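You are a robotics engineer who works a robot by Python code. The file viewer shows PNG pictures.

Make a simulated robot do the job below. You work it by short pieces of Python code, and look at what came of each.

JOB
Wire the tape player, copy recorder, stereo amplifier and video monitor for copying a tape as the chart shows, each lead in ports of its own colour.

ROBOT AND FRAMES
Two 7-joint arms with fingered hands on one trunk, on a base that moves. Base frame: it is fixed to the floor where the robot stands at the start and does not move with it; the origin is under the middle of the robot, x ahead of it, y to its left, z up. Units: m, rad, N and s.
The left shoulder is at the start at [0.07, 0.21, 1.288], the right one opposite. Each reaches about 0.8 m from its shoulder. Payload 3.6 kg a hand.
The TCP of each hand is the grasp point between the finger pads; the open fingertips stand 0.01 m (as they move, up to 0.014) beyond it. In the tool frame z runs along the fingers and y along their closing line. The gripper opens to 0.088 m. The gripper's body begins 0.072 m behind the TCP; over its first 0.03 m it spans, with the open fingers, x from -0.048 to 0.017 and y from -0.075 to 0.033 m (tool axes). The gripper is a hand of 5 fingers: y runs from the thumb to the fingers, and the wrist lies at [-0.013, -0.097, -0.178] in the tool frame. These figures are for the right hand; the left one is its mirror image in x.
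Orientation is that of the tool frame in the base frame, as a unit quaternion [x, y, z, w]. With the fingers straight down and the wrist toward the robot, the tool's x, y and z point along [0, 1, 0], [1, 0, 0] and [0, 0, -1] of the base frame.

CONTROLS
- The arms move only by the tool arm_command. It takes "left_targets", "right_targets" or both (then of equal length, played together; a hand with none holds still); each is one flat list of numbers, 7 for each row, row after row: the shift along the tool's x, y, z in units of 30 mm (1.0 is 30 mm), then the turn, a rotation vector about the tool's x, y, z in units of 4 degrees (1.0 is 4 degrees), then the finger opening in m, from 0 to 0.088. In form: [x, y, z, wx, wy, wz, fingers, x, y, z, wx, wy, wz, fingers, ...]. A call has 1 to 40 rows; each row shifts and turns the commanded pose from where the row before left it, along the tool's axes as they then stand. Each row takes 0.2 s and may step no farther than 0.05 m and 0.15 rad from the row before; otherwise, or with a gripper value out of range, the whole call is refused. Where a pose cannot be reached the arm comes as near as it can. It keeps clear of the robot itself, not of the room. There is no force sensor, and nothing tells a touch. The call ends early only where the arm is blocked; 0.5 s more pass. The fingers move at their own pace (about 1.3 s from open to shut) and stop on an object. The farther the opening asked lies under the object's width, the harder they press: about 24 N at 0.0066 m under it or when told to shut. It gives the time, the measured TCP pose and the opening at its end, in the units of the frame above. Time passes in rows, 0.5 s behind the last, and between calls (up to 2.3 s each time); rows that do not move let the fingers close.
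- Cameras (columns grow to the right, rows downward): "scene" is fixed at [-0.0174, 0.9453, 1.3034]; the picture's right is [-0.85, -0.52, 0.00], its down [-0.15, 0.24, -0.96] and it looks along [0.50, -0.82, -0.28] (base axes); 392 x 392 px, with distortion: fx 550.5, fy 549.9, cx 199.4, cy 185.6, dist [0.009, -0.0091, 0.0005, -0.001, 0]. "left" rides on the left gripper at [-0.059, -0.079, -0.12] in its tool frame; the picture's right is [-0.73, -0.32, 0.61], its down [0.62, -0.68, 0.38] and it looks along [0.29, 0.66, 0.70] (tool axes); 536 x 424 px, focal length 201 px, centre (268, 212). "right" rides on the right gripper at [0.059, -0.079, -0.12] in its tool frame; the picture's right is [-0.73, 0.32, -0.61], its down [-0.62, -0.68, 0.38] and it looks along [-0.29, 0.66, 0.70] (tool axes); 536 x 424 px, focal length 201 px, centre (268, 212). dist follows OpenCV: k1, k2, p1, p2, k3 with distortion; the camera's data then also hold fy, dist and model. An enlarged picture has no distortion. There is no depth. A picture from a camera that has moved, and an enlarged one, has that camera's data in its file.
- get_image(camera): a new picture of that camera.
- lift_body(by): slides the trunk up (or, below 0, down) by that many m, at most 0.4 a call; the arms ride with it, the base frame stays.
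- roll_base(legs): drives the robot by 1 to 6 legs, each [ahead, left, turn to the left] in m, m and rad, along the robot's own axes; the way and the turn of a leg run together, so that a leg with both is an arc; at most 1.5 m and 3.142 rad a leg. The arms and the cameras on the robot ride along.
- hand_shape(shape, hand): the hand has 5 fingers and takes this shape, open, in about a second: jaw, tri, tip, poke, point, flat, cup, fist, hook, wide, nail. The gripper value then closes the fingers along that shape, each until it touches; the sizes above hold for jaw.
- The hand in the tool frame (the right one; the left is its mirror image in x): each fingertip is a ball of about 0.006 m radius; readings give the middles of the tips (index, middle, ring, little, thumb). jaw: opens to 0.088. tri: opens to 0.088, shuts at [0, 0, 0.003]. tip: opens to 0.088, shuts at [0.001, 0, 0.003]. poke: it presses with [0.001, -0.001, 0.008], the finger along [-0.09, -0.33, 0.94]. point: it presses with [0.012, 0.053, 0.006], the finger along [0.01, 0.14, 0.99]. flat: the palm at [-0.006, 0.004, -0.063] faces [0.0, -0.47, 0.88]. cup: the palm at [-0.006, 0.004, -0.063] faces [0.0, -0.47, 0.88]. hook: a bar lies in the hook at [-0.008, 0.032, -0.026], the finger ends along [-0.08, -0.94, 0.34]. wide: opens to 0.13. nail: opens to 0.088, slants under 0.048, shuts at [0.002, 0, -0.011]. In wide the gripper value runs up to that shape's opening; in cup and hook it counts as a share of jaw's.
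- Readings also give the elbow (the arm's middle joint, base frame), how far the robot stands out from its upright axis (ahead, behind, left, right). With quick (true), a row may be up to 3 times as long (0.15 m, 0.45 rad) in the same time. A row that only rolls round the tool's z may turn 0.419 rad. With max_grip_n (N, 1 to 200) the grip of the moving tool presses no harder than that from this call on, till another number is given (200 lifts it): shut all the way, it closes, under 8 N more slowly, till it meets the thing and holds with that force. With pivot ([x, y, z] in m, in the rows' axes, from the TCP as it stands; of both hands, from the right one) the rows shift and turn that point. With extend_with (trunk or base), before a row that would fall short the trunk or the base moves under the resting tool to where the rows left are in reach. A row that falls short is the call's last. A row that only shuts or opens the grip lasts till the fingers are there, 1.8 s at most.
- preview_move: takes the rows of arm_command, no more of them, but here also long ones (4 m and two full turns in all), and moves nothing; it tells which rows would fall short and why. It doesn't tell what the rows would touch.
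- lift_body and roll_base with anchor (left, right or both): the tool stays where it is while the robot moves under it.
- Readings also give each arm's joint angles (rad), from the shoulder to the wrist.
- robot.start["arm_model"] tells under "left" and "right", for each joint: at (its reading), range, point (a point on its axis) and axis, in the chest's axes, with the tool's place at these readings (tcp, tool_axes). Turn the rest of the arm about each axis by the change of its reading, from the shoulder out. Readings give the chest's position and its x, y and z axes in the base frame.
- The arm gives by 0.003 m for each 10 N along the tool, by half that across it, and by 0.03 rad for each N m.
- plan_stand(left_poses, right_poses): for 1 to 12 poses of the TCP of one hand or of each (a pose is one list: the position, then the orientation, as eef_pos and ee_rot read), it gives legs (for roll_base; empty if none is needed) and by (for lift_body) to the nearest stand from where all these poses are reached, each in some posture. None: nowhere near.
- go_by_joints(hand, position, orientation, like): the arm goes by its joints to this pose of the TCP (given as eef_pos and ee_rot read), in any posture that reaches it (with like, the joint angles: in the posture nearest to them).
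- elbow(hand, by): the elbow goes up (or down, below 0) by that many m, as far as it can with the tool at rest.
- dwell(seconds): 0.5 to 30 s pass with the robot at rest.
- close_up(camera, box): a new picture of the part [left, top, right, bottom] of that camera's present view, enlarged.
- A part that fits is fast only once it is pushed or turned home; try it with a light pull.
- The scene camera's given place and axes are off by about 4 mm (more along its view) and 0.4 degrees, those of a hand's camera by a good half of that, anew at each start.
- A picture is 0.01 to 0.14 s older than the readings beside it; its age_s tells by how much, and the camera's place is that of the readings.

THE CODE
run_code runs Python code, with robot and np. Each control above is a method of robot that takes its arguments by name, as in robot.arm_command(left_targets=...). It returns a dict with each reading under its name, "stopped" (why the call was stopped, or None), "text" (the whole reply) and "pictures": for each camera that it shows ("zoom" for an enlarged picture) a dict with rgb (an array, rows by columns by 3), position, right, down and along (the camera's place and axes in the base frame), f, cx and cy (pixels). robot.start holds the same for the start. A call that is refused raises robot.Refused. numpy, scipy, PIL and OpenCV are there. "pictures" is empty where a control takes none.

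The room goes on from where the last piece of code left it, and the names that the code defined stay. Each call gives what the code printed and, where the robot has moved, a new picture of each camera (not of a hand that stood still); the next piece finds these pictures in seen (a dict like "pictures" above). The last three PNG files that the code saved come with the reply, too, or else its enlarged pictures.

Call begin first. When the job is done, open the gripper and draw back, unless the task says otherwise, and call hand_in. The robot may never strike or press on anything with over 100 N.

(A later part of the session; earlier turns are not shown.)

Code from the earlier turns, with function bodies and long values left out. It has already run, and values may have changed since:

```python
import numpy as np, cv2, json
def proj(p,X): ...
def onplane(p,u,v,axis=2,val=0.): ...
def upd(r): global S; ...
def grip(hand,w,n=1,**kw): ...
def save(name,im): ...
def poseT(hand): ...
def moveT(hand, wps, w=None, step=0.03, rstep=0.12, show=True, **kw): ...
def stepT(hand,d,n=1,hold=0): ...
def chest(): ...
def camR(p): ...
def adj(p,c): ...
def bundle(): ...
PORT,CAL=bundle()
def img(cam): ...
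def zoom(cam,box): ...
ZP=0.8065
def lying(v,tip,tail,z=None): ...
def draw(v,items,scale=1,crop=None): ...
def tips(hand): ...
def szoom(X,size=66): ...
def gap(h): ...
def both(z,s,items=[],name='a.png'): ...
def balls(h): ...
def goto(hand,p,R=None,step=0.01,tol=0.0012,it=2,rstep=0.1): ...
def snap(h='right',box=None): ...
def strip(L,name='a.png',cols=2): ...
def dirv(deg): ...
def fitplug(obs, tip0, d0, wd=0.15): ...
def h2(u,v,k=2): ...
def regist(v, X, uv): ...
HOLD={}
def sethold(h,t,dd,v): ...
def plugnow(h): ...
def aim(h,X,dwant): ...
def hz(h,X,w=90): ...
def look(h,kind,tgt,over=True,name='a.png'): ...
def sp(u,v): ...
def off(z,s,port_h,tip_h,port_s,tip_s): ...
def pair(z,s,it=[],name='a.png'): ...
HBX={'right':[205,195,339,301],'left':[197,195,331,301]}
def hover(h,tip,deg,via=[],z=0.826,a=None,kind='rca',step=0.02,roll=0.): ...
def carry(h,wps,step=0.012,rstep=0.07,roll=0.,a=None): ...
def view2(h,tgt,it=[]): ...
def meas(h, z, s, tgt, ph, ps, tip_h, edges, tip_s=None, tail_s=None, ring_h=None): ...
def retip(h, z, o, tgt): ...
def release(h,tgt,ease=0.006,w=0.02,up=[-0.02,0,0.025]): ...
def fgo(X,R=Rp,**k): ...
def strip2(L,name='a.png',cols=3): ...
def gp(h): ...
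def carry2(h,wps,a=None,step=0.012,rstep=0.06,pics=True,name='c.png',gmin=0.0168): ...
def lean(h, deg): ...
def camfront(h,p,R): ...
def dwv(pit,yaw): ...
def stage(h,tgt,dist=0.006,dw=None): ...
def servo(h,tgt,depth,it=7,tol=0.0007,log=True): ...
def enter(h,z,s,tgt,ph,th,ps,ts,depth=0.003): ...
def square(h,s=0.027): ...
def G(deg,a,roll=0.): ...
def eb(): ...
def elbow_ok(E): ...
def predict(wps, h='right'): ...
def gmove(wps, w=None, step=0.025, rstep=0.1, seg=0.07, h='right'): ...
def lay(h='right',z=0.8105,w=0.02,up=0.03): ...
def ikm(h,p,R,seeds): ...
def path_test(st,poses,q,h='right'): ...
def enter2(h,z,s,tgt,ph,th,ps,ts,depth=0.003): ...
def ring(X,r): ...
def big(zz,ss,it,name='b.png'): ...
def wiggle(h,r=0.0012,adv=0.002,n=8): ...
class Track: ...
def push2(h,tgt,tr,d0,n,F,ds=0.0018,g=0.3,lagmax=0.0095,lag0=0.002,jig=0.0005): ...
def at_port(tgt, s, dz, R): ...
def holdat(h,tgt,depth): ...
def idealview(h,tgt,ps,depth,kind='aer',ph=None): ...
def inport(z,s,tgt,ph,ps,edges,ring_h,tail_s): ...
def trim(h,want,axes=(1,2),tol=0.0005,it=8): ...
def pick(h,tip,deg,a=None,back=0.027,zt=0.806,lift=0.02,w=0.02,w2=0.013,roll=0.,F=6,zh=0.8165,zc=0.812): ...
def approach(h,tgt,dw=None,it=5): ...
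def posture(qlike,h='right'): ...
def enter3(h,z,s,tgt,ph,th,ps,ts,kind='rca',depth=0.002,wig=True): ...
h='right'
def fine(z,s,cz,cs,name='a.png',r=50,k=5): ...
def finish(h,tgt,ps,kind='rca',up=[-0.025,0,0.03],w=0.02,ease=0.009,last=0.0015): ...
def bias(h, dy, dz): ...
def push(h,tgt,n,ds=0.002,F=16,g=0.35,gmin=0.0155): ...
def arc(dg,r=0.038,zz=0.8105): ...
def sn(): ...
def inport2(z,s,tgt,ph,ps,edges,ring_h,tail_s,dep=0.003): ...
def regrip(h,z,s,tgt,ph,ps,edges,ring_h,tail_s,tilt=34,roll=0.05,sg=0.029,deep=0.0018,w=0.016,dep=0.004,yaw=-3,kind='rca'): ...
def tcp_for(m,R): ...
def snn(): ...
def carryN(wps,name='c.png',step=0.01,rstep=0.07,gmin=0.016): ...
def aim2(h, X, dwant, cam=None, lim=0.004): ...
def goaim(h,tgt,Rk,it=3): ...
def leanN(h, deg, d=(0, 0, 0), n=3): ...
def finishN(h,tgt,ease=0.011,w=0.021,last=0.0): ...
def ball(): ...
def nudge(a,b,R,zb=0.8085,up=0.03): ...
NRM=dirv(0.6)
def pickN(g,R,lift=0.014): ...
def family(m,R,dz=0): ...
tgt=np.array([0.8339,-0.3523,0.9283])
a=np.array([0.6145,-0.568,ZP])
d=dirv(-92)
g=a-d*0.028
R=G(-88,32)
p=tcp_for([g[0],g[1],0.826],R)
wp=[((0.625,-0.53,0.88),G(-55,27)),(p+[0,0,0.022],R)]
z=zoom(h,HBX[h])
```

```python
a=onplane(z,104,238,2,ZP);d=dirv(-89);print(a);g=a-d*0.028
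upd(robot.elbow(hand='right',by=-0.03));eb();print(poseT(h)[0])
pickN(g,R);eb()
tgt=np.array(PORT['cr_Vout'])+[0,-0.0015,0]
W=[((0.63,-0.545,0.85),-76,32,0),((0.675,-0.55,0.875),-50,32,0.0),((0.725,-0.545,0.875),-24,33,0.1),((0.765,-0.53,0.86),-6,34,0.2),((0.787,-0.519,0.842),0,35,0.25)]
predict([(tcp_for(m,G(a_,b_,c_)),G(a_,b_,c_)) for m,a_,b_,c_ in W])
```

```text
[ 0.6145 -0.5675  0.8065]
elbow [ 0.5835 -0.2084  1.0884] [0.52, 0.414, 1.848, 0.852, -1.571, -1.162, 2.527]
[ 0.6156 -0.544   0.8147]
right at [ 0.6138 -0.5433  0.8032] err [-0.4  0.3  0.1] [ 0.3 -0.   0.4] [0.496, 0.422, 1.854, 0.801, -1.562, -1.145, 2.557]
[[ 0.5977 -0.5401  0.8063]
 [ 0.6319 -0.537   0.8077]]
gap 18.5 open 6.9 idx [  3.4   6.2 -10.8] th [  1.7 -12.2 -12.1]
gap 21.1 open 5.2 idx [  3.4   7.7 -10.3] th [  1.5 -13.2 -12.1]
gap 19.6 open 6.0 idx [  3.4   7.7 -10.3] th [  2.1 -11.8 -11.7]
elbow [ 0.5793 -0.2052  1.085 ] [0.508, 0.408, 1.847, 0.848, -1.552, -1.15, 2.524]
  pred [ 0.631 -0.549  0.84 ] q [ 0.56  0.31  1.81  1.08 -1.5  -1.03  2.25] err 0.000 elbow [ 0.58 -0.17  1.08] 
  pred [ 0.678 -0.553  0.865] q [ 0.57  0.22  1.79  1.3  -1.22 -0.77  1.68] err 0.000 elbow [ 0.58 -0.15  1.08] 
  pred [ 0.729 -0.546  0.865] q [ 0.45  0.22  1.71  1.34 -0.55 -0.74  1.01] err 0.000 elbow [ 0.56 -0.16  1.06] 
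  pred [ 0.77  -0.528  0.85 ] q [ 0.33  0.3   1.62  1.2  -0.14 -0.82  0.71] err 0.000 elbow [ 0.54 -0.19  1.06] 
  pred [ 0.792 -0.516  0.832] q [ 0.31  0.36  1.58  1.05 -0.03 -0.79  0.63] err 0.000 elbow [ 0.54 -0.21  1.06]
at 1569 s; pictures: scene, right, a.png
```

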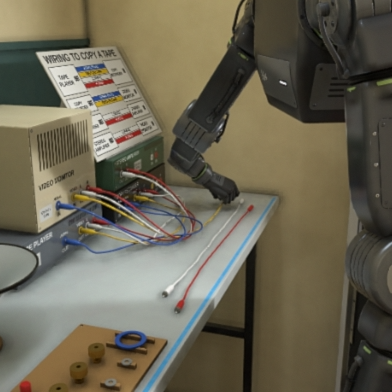

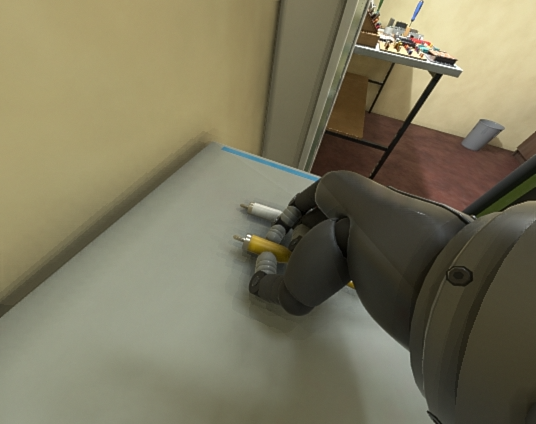

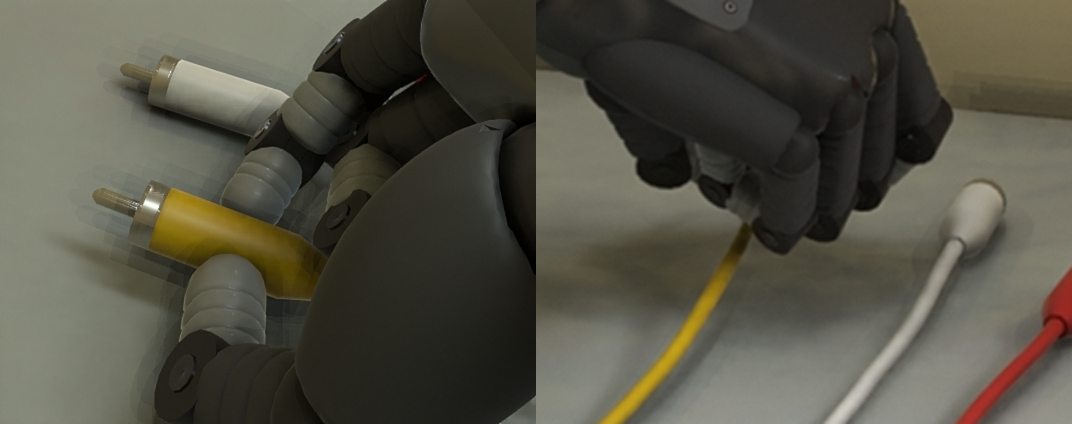

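```python
W=[((0.63,-0.54,0.855),-76,32,0),((0.675,-0.535,0.885),-52,32,0.0),((0.72,-0.53,0.885),-28,33,0.1)]
ok=carryN(W)
save('b.png',cv2.resize(zoom('scene',[70,150,240,260])['rgb'],None,fx=2,fy=2,interpolation=cv2.INTER_CUBIC))
```

```text
[ 0.6328 -0.5413  0.8538] -76 gap 19.6 open 5.9 idx [  3.4   7.7 -10.3] th [  2.1 -11.8 -11.7] [0.564, 0.283, 1.805, 1.143, -1.478, -1.035, 2.217]
[ 0.6767 -0.5319  0.8861] -52 gap 19.6 open 6.1 idx [  3.4   7.7 -10.3] th [  2.1 -11.8 -11.7] [0.595, 0.161, 1.761, 1.391, -1.236, -0.815, 1.693]
[ 0.7208 -0.5287  0.8845] -28 gap 20.2 open 6.1 idx [  3.4   7.7 -10.3] th [  1.7 -12.4 -12. ] [0.476, 0.162, 1.7, 1.436, -0.613, -0.794, 1.084]
at 1575 s; pictures: scene, right, c.png, b.png
```

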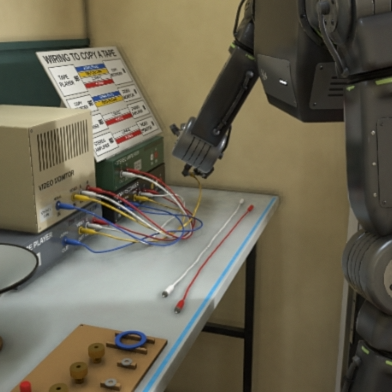

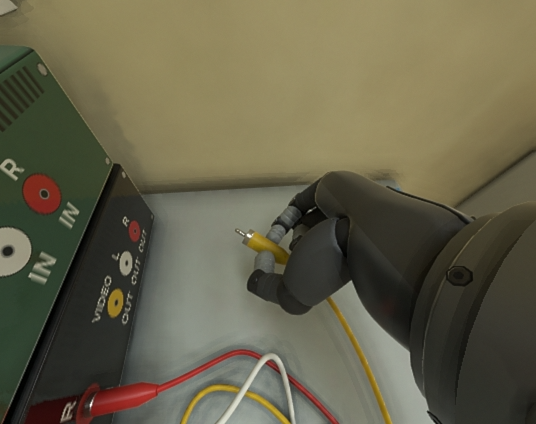

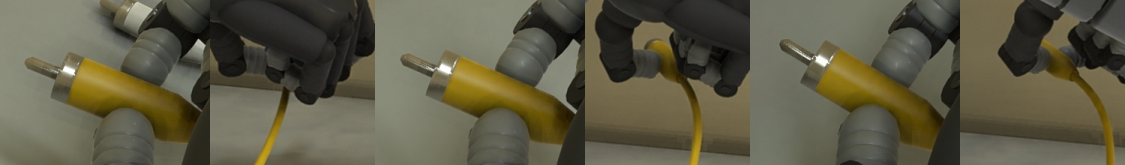

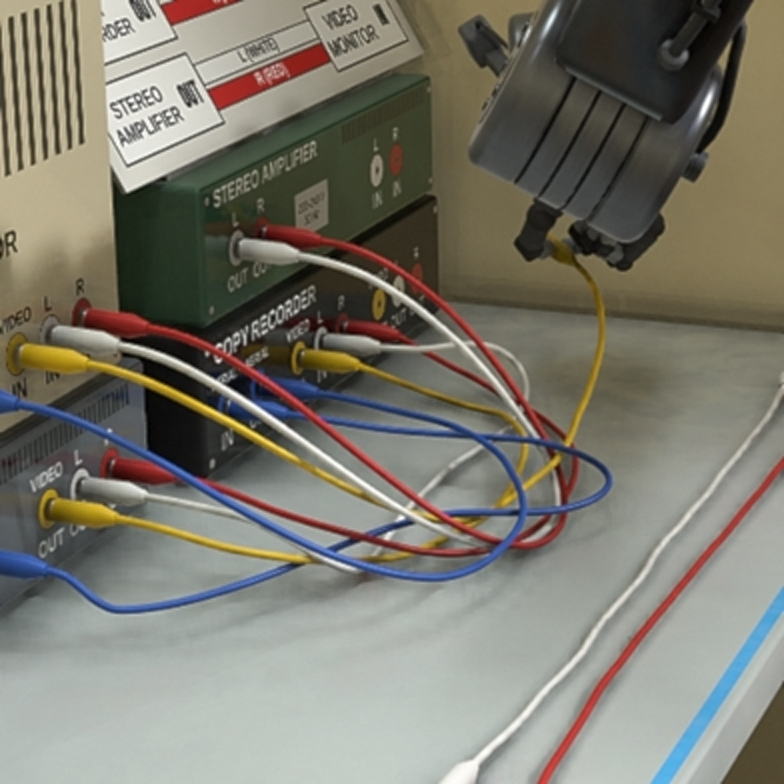

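```python
grip(h,0.0,max_grip_n=13);print(gap(h))
ok=carryN([((0.755,-0.528,0.868),-14,34,0.15),((0.78,-0.522,0.848),-3,35,0.2)],step=0.007)
save('b.png',cv2.resize(zoom('scene',[70,150,240,260])['rgb'],None,fx=2,fy=2,interpolation=cv2.INTER_CUBIC))
z=hz(h,np.mean(tips(h),0)+[0.028,0,0]);s=szoom(tgt+[-0.02,0,0]);pair(z,s,[('pt',tgt)]);print(camfront(h,*poseT(h)))
```

```text
gap 19.3 open 5.3 idx [  3.4   7.7 -10.3] th [  1.7 -11.4 -12.7]
[ 0.7548 -0.5276  0.87  ] -14 gap 19.3 open 5.5 idx [  3.4   7.7 -10.3] th [  1.7 -11.4 -12.7] [0.38, 0.229, 1.628, 1.304, -0.333, -0.787, 0.888]
[ 0.7816 -0.5204  0.8494] -3 gap 19.3 open 5.5 idx [  3.4   7.7 -10.3] th [  1.7 -11.4 -12.7] [0.295, 0.312, 1.562, 1.129, -0.077, -0.771, 0.707]
0.7843920696302566
at 1582 s; pictures: scene, right, c.png, b.png, a.png
```

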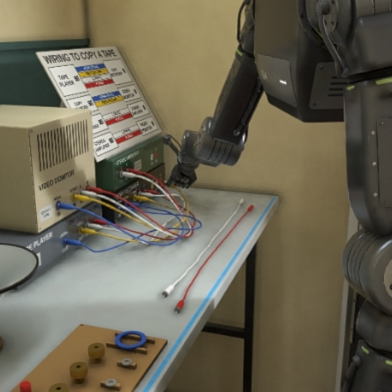

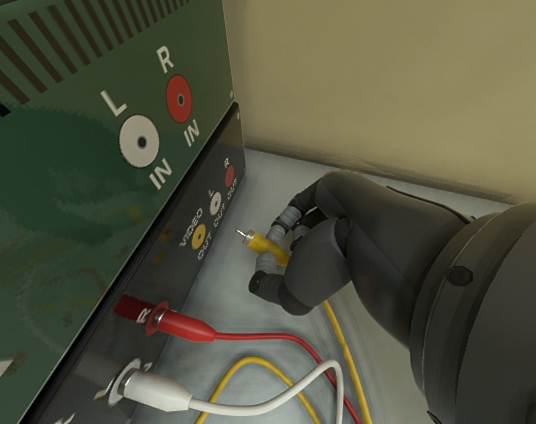

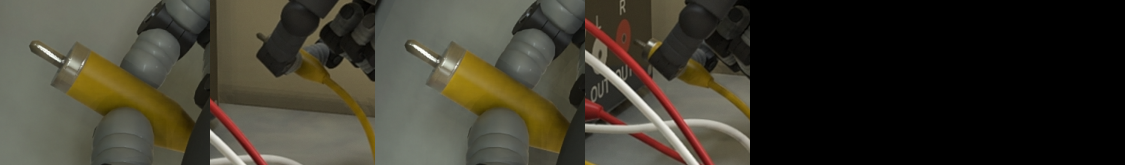

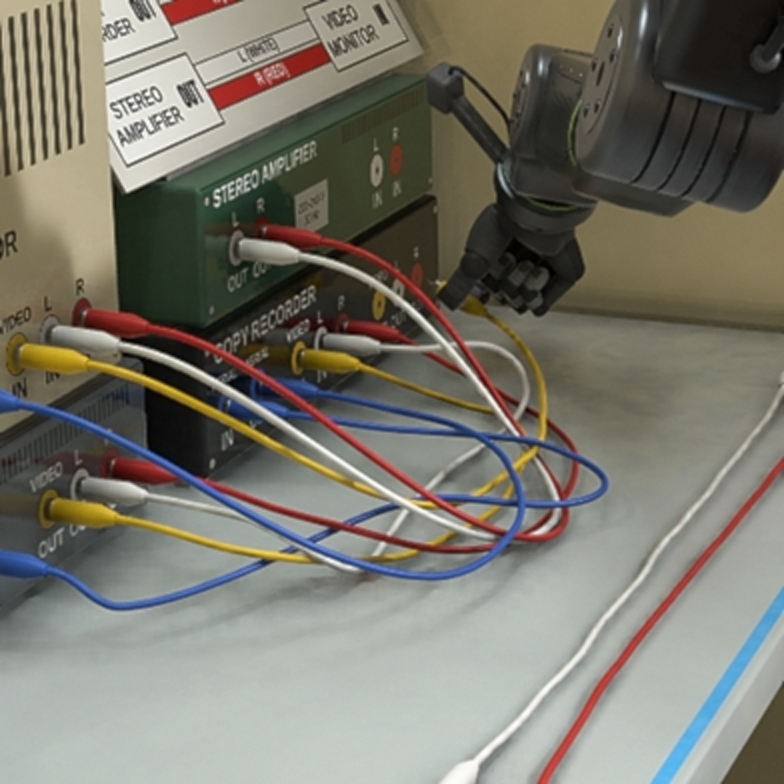

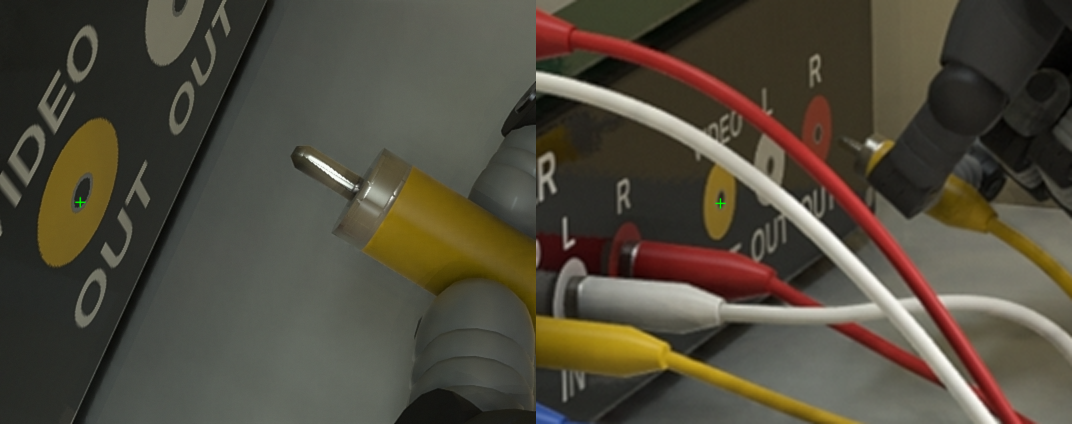

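```python
zz,ss,t,dd=meas(h,z,s,tgt,(82,193),(720,200),(293,152),[(411,166),(470,200),(363,251),(425,287)],tip_s=(843,138),tail_s=(992,221),ring_h=(387,208))
pair(zz,ss,[('rca',t,dd)])
pk,Rk,k=aim2(h,tgt,NRM,lim=0.005);print(pk,k,np.degrees(np.arcsin(Rk[0,2])),Rk, camfront(h,pk,Rk), pk+Rk@np.array([0.059,-0.079,-0.12]))
p1,R1=aim(h,tgt,NRM);print(p1,R1,camfront(h,p1,R1),p1+R1@np.array([0.059,-0.079,-0.12]))
```

```text
tip [ 0.8068 -0.5248  0.8571] yaw -8.9 pitch 19.3 maxres 1.9
offset [ 29.7   6.9 -17.1] axis-mid [ 0.3 -0.5 -1.1]
[ 0.8124 -0.5162  0.8251] 9 23.89360831916744 [[ 0.9134  0.0398  0.405 ]
 [-0.0436 -0.9799  0.1947]
 [ 0.4047 -0.1955 -0.8933]] 0.8313871938661912 [ 0.8145 -0.4648  0.9716]
[ 0.8104 -0.5171  0.829 ] [[ 0.9655  0.0398  0.2572]
 [-0.0126 -0.9799  0.1991]
 [ 0.2599 -0.1955 -0.9456]] 0.8523796411238986 [ 0.8333 -0.4643  0.9733]
at 1582 s; pictures: a.png
```

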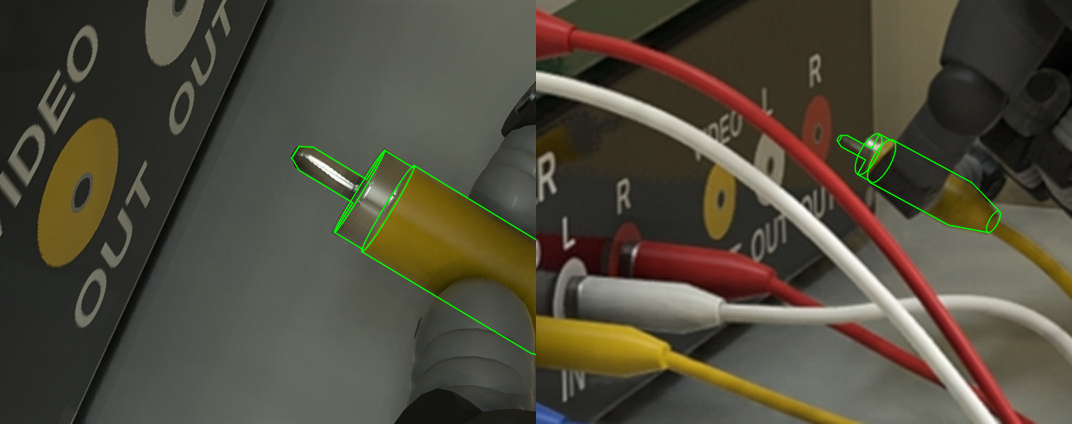

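```python
p1=tgt-NRM*0.011-Rk@HOLD[h][0]
moveT(h,[(p1-NRM*0.008+[0,0,0.004],Rk),(p1,Rk)],step=0.006,rstep=0.05,show=False)
servo(h,tgt,-0.009,it=2)
z,s=view2(h,tgt);print(camfront(h,*poseT(h)))
```

```text
off [10.1 -0.1 -1.3] off [ 8.1 -0.8  0.7]
pred off [ 8.1 -0.8  0.7] gap 20.5 open 5.4 idx [  3.4   7.7 -10.3] th [  2.3 -12.6 -12.6]
0.8220520182804968
at 1585 s; pictures: scene, right, a.png
```

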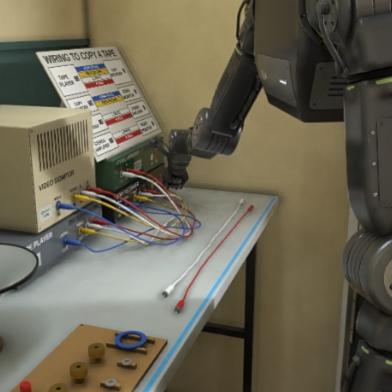

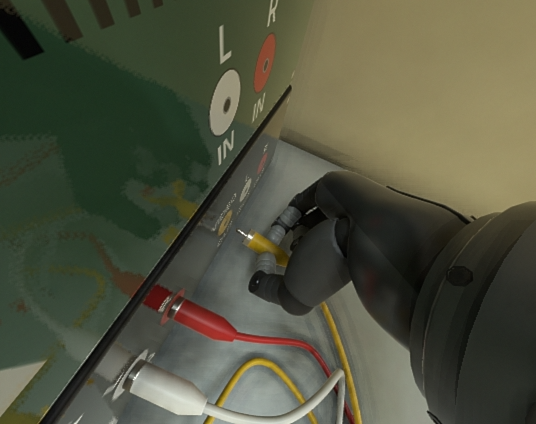

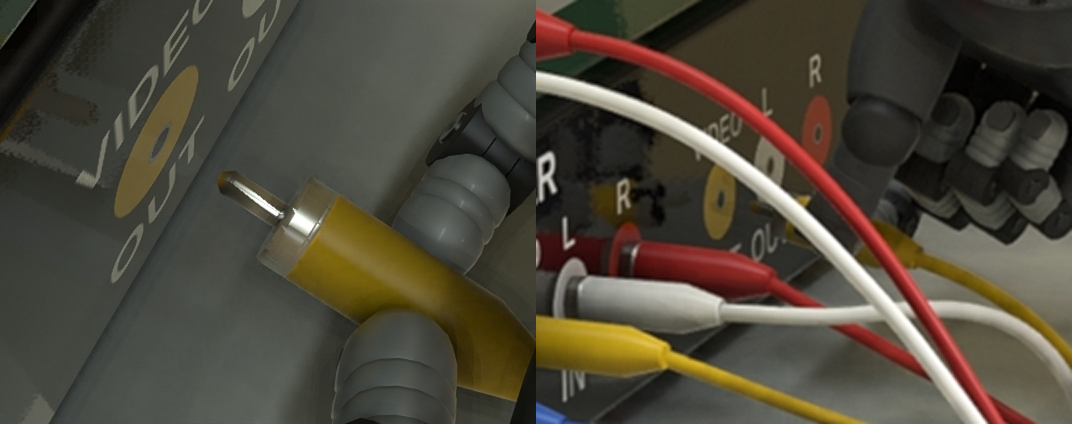

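```python
zz,ss,t,dd=meas(h,z,s,tgt,(160,142),(720.5,200),(219,177),[(339,196),(392,229),(288,276),(345,315)],tip_s=(750,203),tail_s=(917,258),ring_h=(313,236))
servo(h,tgt,-0.003,it=4)
z,s=view2(h,tgt);print(camfront(h,*poseT(h)))
u=proj(z,tgt);print(u);fine(z,s,(int(u[0])+10,int(u[1])+5),(730,200),name='b.png')
```

```text
tip [ 0.8281 -0.5173  0.8402] yaw -2.5 pitch 11.3 maxres 1.5
offset [ 8.4 -0.6 -0.2] axis-mid [ 0.2 -0.8 -1. ]
 off [4.3 0.9 0.2] off [ 3.1 -1.4 -0.8] off [ 3.1 -1.4 -0.9] off [4.3 0.1 0.2]
pred off [4.3 0.1 0.2] gap 20.7 open 4.9 idx [  2.5   6.9 -10. ] th [  2.6 -13.8 -11.1]
0.8261944973289187
[175.9423 162.2096]
at 1588 s; pictures: scene, right, a.png, b.png
```

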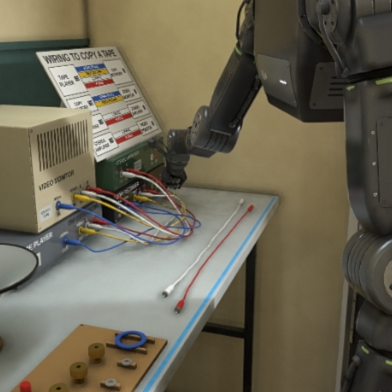

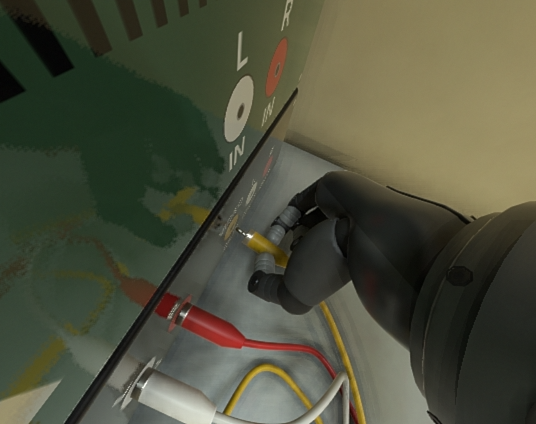

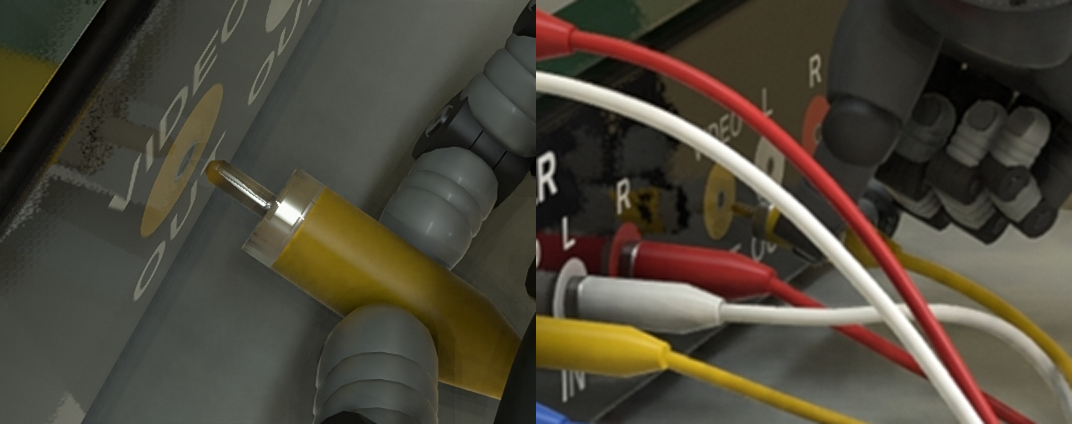

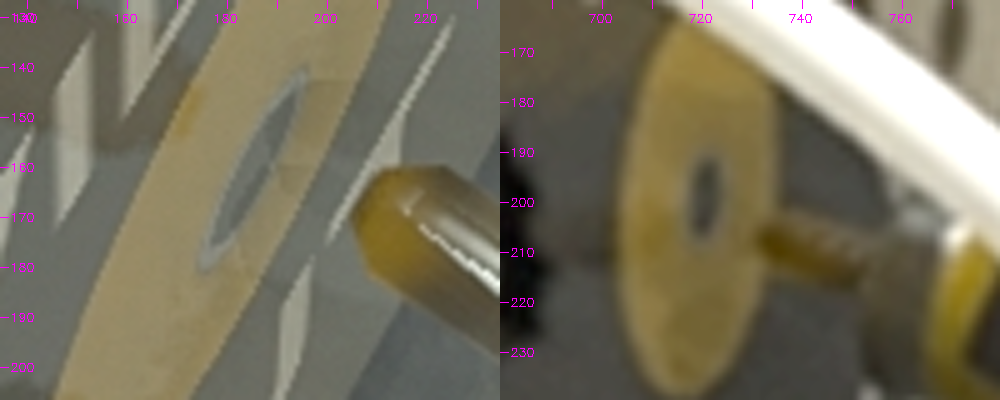

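```python
z,s=enter3(h,z,s,tgt,(185,160.3),(207.5,166),(720.6,198.3),(731.5,205.5),'rca',depth=0.003,wig=False);print(camfront(h,*poseT(h)))
```

```text
port [ 0.8359 -0.518   0.8413] [0.0004, 0.0004] tip [ 0.8336 -0.5194  0.8392] [0.0004, 0.0004] offset mm [2.3 1.4 2. ]
 off [1.6 1.4 1.2] off [2.7 2.2 0.2] off [2.8 2.  0.2] off [ 1.5 -0.8  0.5] off [ 1.4 -0.8  0.5]
[-1.4 -0.7 -0.1]
gap 18.6 open 4.7 idx [ 2.6  6.9 -9.2] th [  1.3 -11.4 -12.2] [ 0.8122 -0.5141  0.8259]
0.8298524546909789
at 1592 s; pictures: scene, a.png
```

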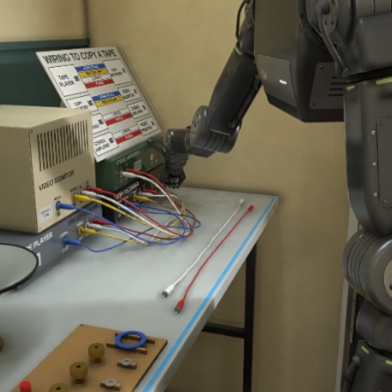

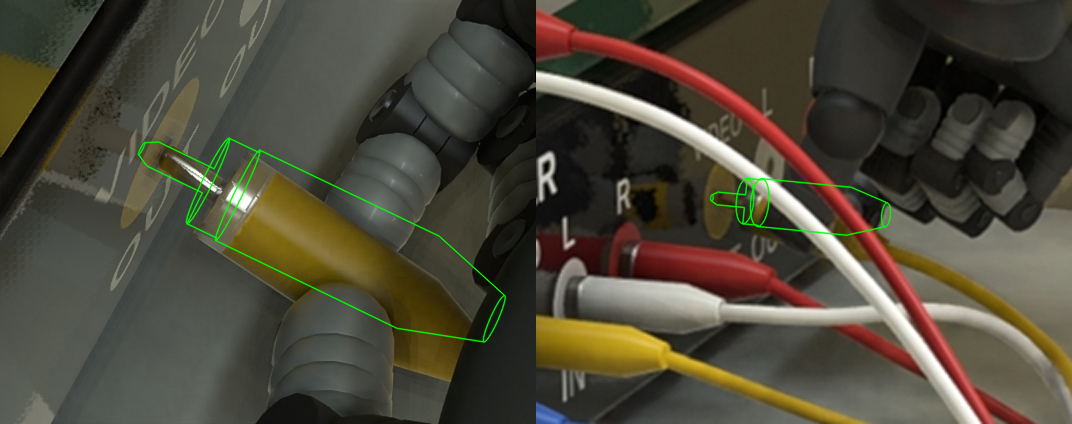

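```python
t,dd,cor=inport2(z,s,tgt,(162,154),(720.6,198.3),[(275,174),(330,212),(226,252),(290,299)],(250,213),(890,254),dep=0.001)
pair(regist(z,tgt,(162,154)),regist(s,tgt,sp(720.6,198.3)),[('rca',t,dd)]);fine(z,s,(170,158),(730,200),name='b.png')
```

```text
tip [ 0.837  -0.5177  0.8403] yaw -2.7 pitch 11.9 maxres 2.0
depth 0.4 s 27.8 move hand dy dz [-1.5  5.6]
at 1592 s; pictures: a.png, b.png
```

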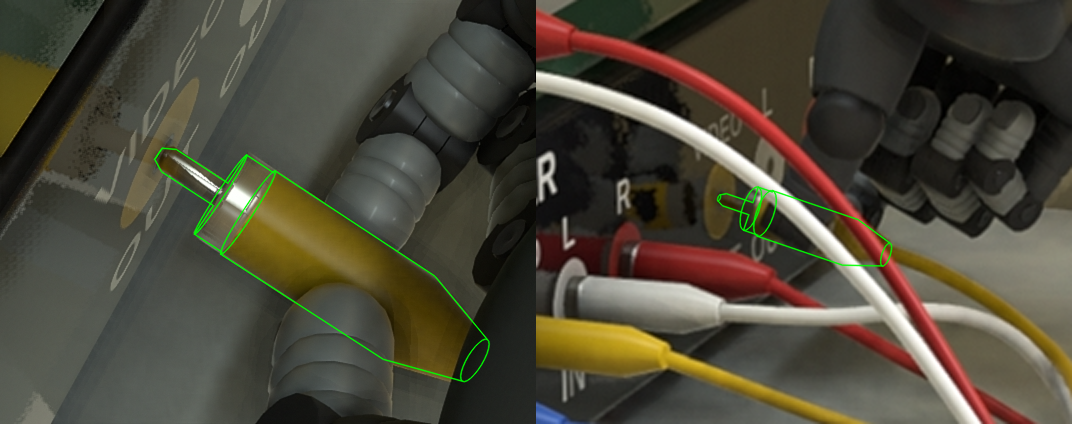

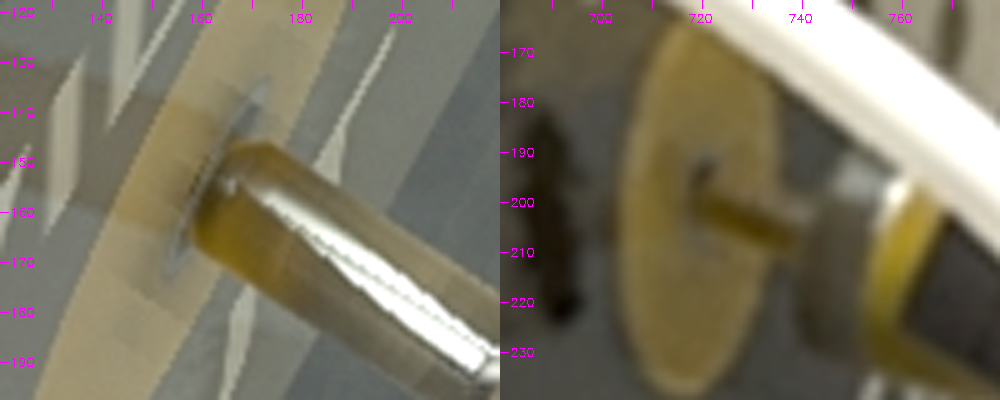

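```python
stepT(h,[0.0015,-0.0003,0.001],n=1,hold=1);print(np.round((tgt-plugnow(h)[0])*1000,1),gap(h))
stepT(h,[0.001,-0.0006,0.0022],n=2,hold=1);print(np.round((tgt-plugnow(h)[0])*1000,1),gap(h))
stepT(h,[0.0003,-0.0003,0.0015],n=2,hold=1);print(np.round((tgt-plugnow(h)[0])*1000,1),gap(h))
z,s=idealview(h,tgt,(720.6,198.3),0.0025,'rca');print(camfront(h,*poseT(h)))
```

```text
[-1.9  2.  -0.5] gap 19.2 open 5.0 idx [ 5.3  7.4 -9.8] th [  3.  -11.5 -12.1]
[-4.4  0.4 -3.4] gap 18.5 open 4.9 idx [  5.2   7.2 -10.4] th [  1.8 -10.9 -12.2]
[-4.2  1.9 -4. ] gap 18.1 open 4.9 idx [ 4.3  6.9 -9.9] th [  1.8 -10.9 -12.2]
gap 18.1 open 4.9 idx [ 4.3  6.9 -9.9] th [  1.8 -10.9 -12.2] [ 0.815  -0.5167  0.8298]
0.8326366935225837
at 1595 s; pictures: scene, right, a.png
```

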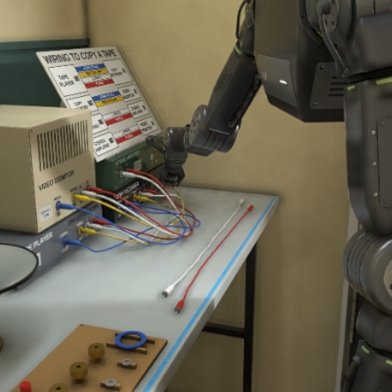

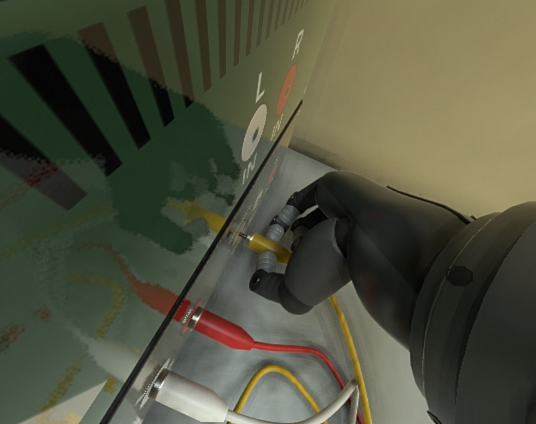

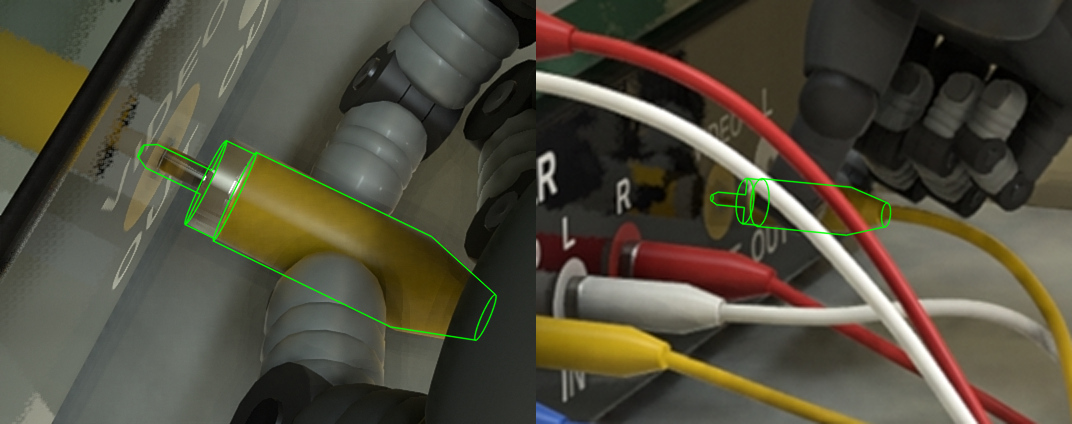

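```python
leanN(h,7,[0.0012,0.0002,0.0])
holdat(h,tgt,0.0035)
push(h,tgt,2,ds=0.002,F=16,g=0.6,gmin=0.015)
z,s=idealview(h,tgt,(720.6,198.3),0.005,'rca');print(camfront(h,*poseT(h)))
```

```text
tilt 30.808500480391057 cam 0.8185279308084643 gap 18.0 open 4.9 idx [ 4.3  6.9 -9.9] th [  3.1 -11.  -11.4]
F 16 gap 18.0 open 4.8 
 off [-4.8 -0.  -0.5] gap 18.0 open 4.9 
 off [-5.6  0.4  0.3] gap 18.0 open 4.7 
gap 18.0 open 4.7 idx [  3.2   6.8 -10.6] th [  2.2 -11.1 -12.1] [ 0.8188 -0.5155  0.8296]
0.8201501847307322
at 1598 s; pictures: scene, right, a.png
```

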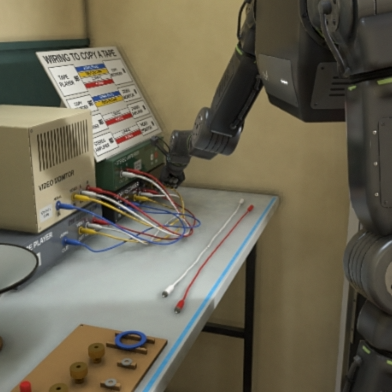

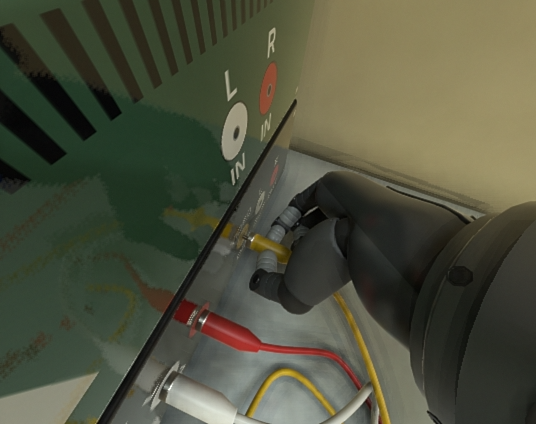

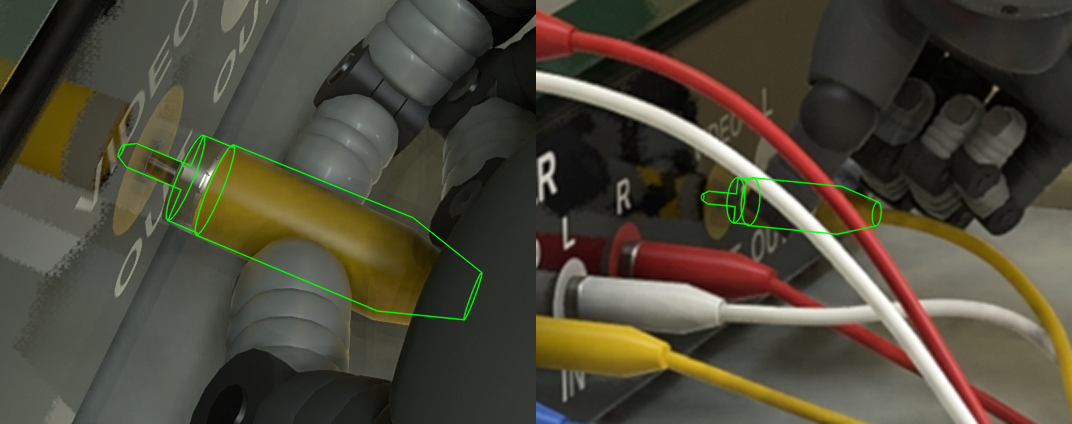

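```python
bias(h,-0.0002,0.0002)
push(h,tgt,3,ds=0.002,F=18,g=0.6,gmin=0.015)
z,s=idealview(h,tgt,(720.6,198.3),0.009,'rca');print(camfront(h,*poseT(h)))
```

```text
F 18 gap 18.0 open 4.7 
 off [-7.3 -0.8 -0.1] gap 18.0 open 4.7 
 off [-10.2   0.   -0.5] gap 18.0 open 4.7 
 off [-11.8   0.3   1.6] gap 18.0 open 4.7 
gap 18.0 open 4.7 idx [  3.2   6.8 -10.6] th [  2.2 -11.1 -12.1] [ 0.825  -0.5157  0.8285]
0.8263650488682344
at 1600 s; pictures: scene, right, a.png
```

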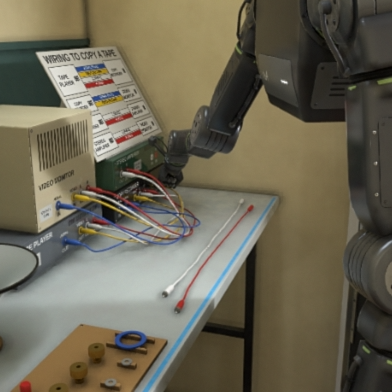

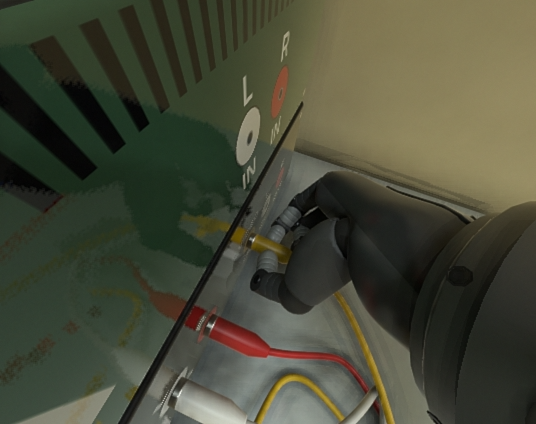

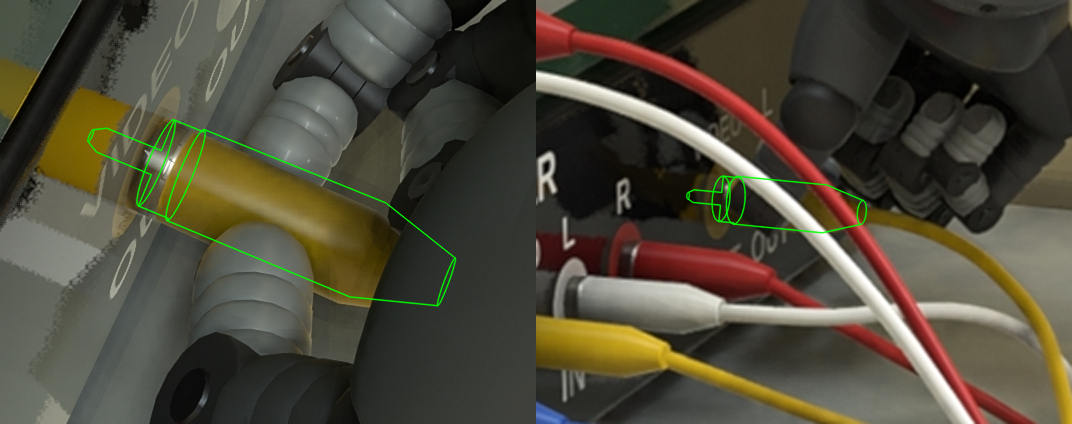

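```python
z,s=finishN(h,tgt,ease=0.009,last=0.001)
```

```text
[-12.1   0.6   1.6] gap 18.6 open 4.7 idx [  3.2   6.8 -10.6] th [  0.4 -11.6 -11.6]
eased [-10.   -0.2   0.1]
at 1606 s; pictures: scene, right, b.png
```

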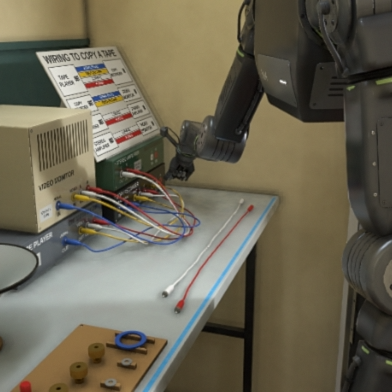

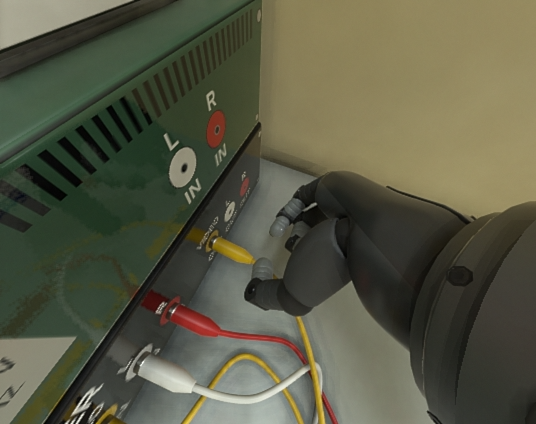

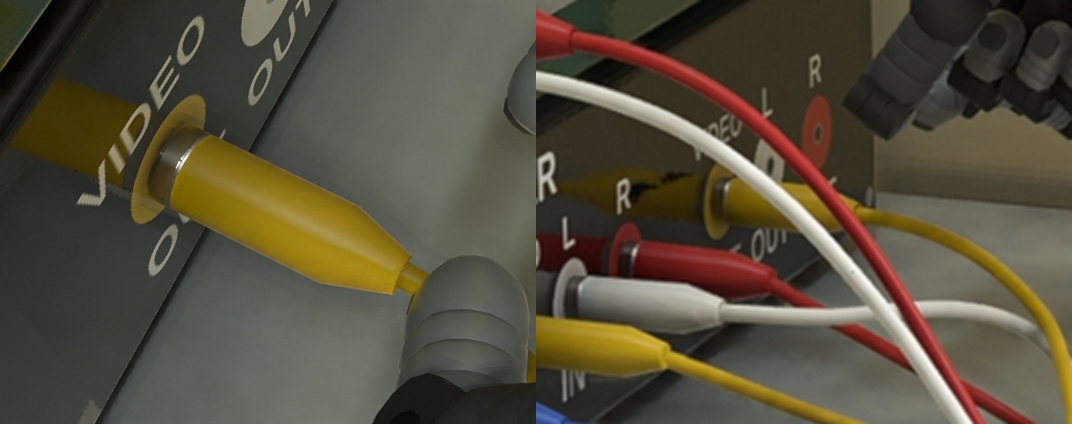

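```python
a=np.array([0.578,-0.583,ZP]);d=dirv(-86);g=a-d*0.028
R=G(-86,32);p=tcp_for([g[0],g[1],0.826],R)
wp=[((0.74,-0.54,0.90),G(-10,30,0.1)),((0.64,-0.545,0.89),G(-50,27)),(p+[0,0,0.022],R)]
predict(wp);gmove(wp)
goto(h,p,R)
z=zoom(h,HBX[h]);save('a.png',draw(z,[('rca',a,d)]));print(tips(h))
```

```text
pred [ 0.74 -0.54  0.9 ] q [ 0.31  0.24  1.56  1.45 -0.27 -0.96  0.8 ] err 0.000 elbow [ 0.53 -0.18  1.05] 
  pred [ 0.64  -0.545  0.89 ] q [ 0.5   0.16  1.72  1.51 -1.03 -0.97  1.47] err 0.000 elbow [ 0.56 -0.14  1.06] 
  pred [ 0.576 -0.559  0.838] q [ 0.48  0.33  1.84  1.1  -1.42 -1.13  2.3 ] err 0.000 elbow [ 0.57 -0.19  1.08] 
at [ 0.5777 -0.5593  0.84  ] [ 1.4 -0.1  2.4] [ 0.1 -0.1  0.2] elbow [ 0.5693 -0.1877  1.0758] [0.485, 0.33, 1.852, 1.126, -1.422, -1.124, 2.279]
right at [ 0.5762 -0.5598  0.8154] err [-0.2 -0.6 -0.2] [0.1 0.1 0.2] [0.438, 0.354, 1.855, 1.002, -1.428, -1.105, 2.374]
(array([ 0.5589, -0.5572,  0.8247]), array([ 0.5922, -0.5541,  0.8254]))
at 1614 s; pictures: scene, right, a.png
```

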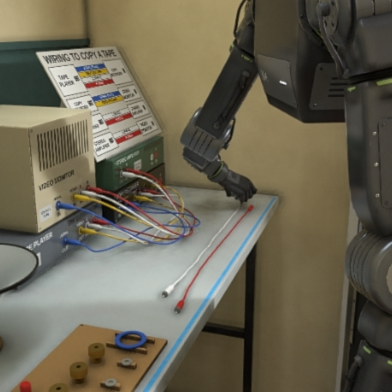

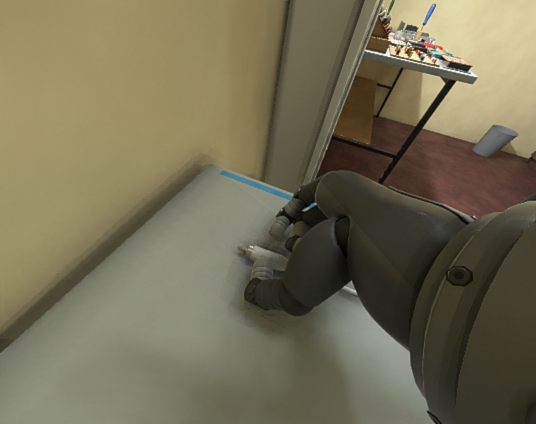

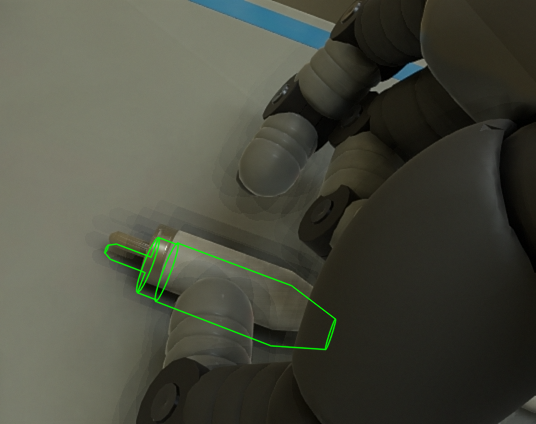

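```python
a=onplane(z,109,237,2,ZP);print(a);g=a-d*0.028
ok=pickN(g+[0.001,0,0],R);eb()
tgt=np.array(PORT['cr_Lout'])+[0,-0.0015,0]
W=[((0.585,-0.565,0.845),-78,32,0),((0.63,-0.575,0.87),-55,32,0.0),((0.69,-0.572,0.875),-28,33,0.2),((0.75,-0.558,0.862),-8,34,0.45),((0.787,-0.55,0.842),0,35,0.6)]
predict([(tcp_for(m,G(a_,b_,c_)),G(a_,b_,c_)) for m,a_,b_,c_ in W])
```

```text
[ 0.5754 -0.5838  0.8065]
right at [ 0.5748 -0.5607  0.8023] err [ 0.1 -0.7 -0.8] [-0.4 -0.2 -0.4] [0.414, 0.375, 1.854, 0.925, -1.436, -1.098, 2.443]
[[ 0.5564 -0.5576  0.8064]
 [ 0.5897 -0.5549  0.8073]]
gap 19.5 open 7.1 idx [  3.3   7.3 -11.2] th [  2.1 -12.1 -12.6]
gap 21.5 open 6.1 idx [  3.    8.4 -10.5] th [  1.6 -13.  -12.1]
gap 19.2 open 6.0 idx [  2.5   7.1 -10.1] th [  2.1 -12.  -11.9]
elbow [ 0.5596 -0.1994  1.0712] [0.422, 0.36, 1.85, 0.969, -1.426, -1.105, 2.414]
  pred [ 0.586 -0.569  0.835] q [ 0.45  0.31  1.83  1.12 -1.37 -1.04  2.19] err 0.000 elbow [ 0.56 -0.19  1.07] 
  pred [ 0.632 -0.578  0.86 ] q [ 0.45  0.24  1.78  1.29 -1.13 -0.84  1.72] err 0.000 elbow [ 0.56 -0.17  1.06] 
  pred [ 0.695 -0.572  0.865] q [ 0.34  0.28  1.73  1.33 -0.41 -0.87  1.04] err 0.000 elbow [ 0.54 -0.19  1.06] 
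  pred [ 0.755 -0.554  0.853] q [ 0.27  0.48  1.69  1.02 -0.01 -1.02  0.73] err 0.000 elbow [ 0.54 -0.25  1.08] 
  pred [ 0.792 -0.544  0.834] q [ 0.25  0.75  1.7   0.47  0.09 -0.91  0.63] err 0.000 elbow [ 0.55 -0.31  1.13]
at 1621 s; pictures: scene, right, a.png
```

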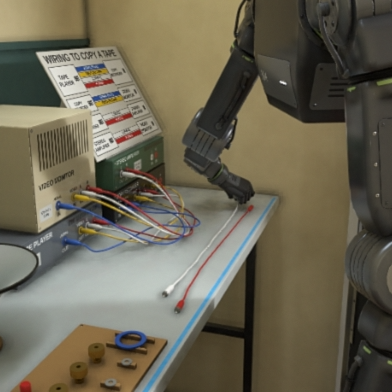

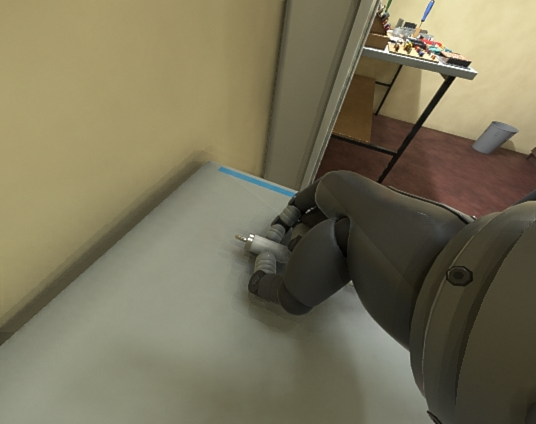

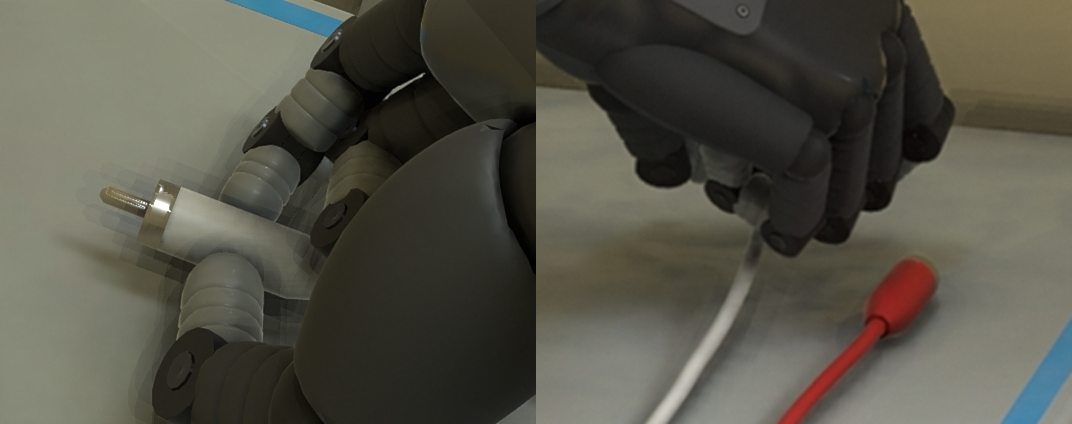

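```python
ok=carryN(W[:3])
if ok:
    upd(robot.lift_body(by=-0.055,anchor='right'));print(gap(h),chest()[0])
    predict([(tcp_for(m,G(a_,b_,c_)),G(a_,b_,c_)) for m,a_,b_,c_ in W[3:]+[((0.822,-0.55,0.84),0,28,0.6)]])
    ok=carryN(W[3:],name='b.png')
z=hz(h,np.mean(tips(h),0)+[0.028,0,0]);s=szoom(tgt+[-0.02,0,0]);pair(z,s,[('pt',tgt)]);print(camfront(h,*poseT(h)))
```

```text
[ 0.5872 -0.5653  0.8458] -78 gap 19.0 open 5.2 idx [  2.5   7.1 -10.1] th [  2.  -11.9 -11. ] [0.447, 0.312, 1.827, 1.134, -1.356, -1.04, 2.175]
[ 0.6325 -0.5738  0.87  ] -55 gap 19.0 open 5.2 idx [  2.5   7.1 -10.1] th [  2.  -11.9 -11. ] [0.452, 0.241, 1.785, 1.309, -1.112, -0.836, 1.707]
[ 0.6921 -0.5704  0.8754] -28 gap 18.5 open 5.1 idx [  2.5   7.1 -10.1] th [  1.9 -11.3 -11.4] [0.349, 0.276, 1.742, 1.339, -0.4, -0.869, 1.023]
gap 18.5 open 5.1 idx [  2.5   7.1 -10.1] th [  1.9 -11.3 -11.4] [0.2382 0.0847 1.2726]
  pred [ 0.755 -0.554  0.853] q [ 0.35  0.47  1.69  1.23 -0.08 -1.21  0.71] err 0.000 elbow [ 0.55 -0.24  1.03] 
  pred [ 0.792 -0.544  0.834] q [ 0.34  0.64  1.7   0.87 -0.   -1.19  0.65] err 0.000 elbow [ 0.56 -0.28  1.06] 
  pred [ 0.825 -0.544  0.831] q [ 0.4   0.84  1.58  0.47 -0.1  -1.06  0.73] err 0.000 elbow [ 0.58 -0.32  1.1 ] 
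[ 0.7505 -0.5558  0.8627] -8 gap 19.0 open 5.7 idx [  2.5   7.1 -10.1] th [  3.6 -11.9 -10.7] [0.351, 0.457, 1.698, 1.251, -0.087, -1.218, 0.712]
[ 0.7873 -0.5468  0.8437] 0 gap 19.9 open 5.7 idx [  2.5   7.1 -10.1] th [  2.  -12.8 -10.8] [0.346, 0.634, 1.705, 0.892, -0.002, -1.208, 0.644]
0.7866061654095554
at 1634 s; pictures: scene, right, left, c.png, b.png, a.png
```

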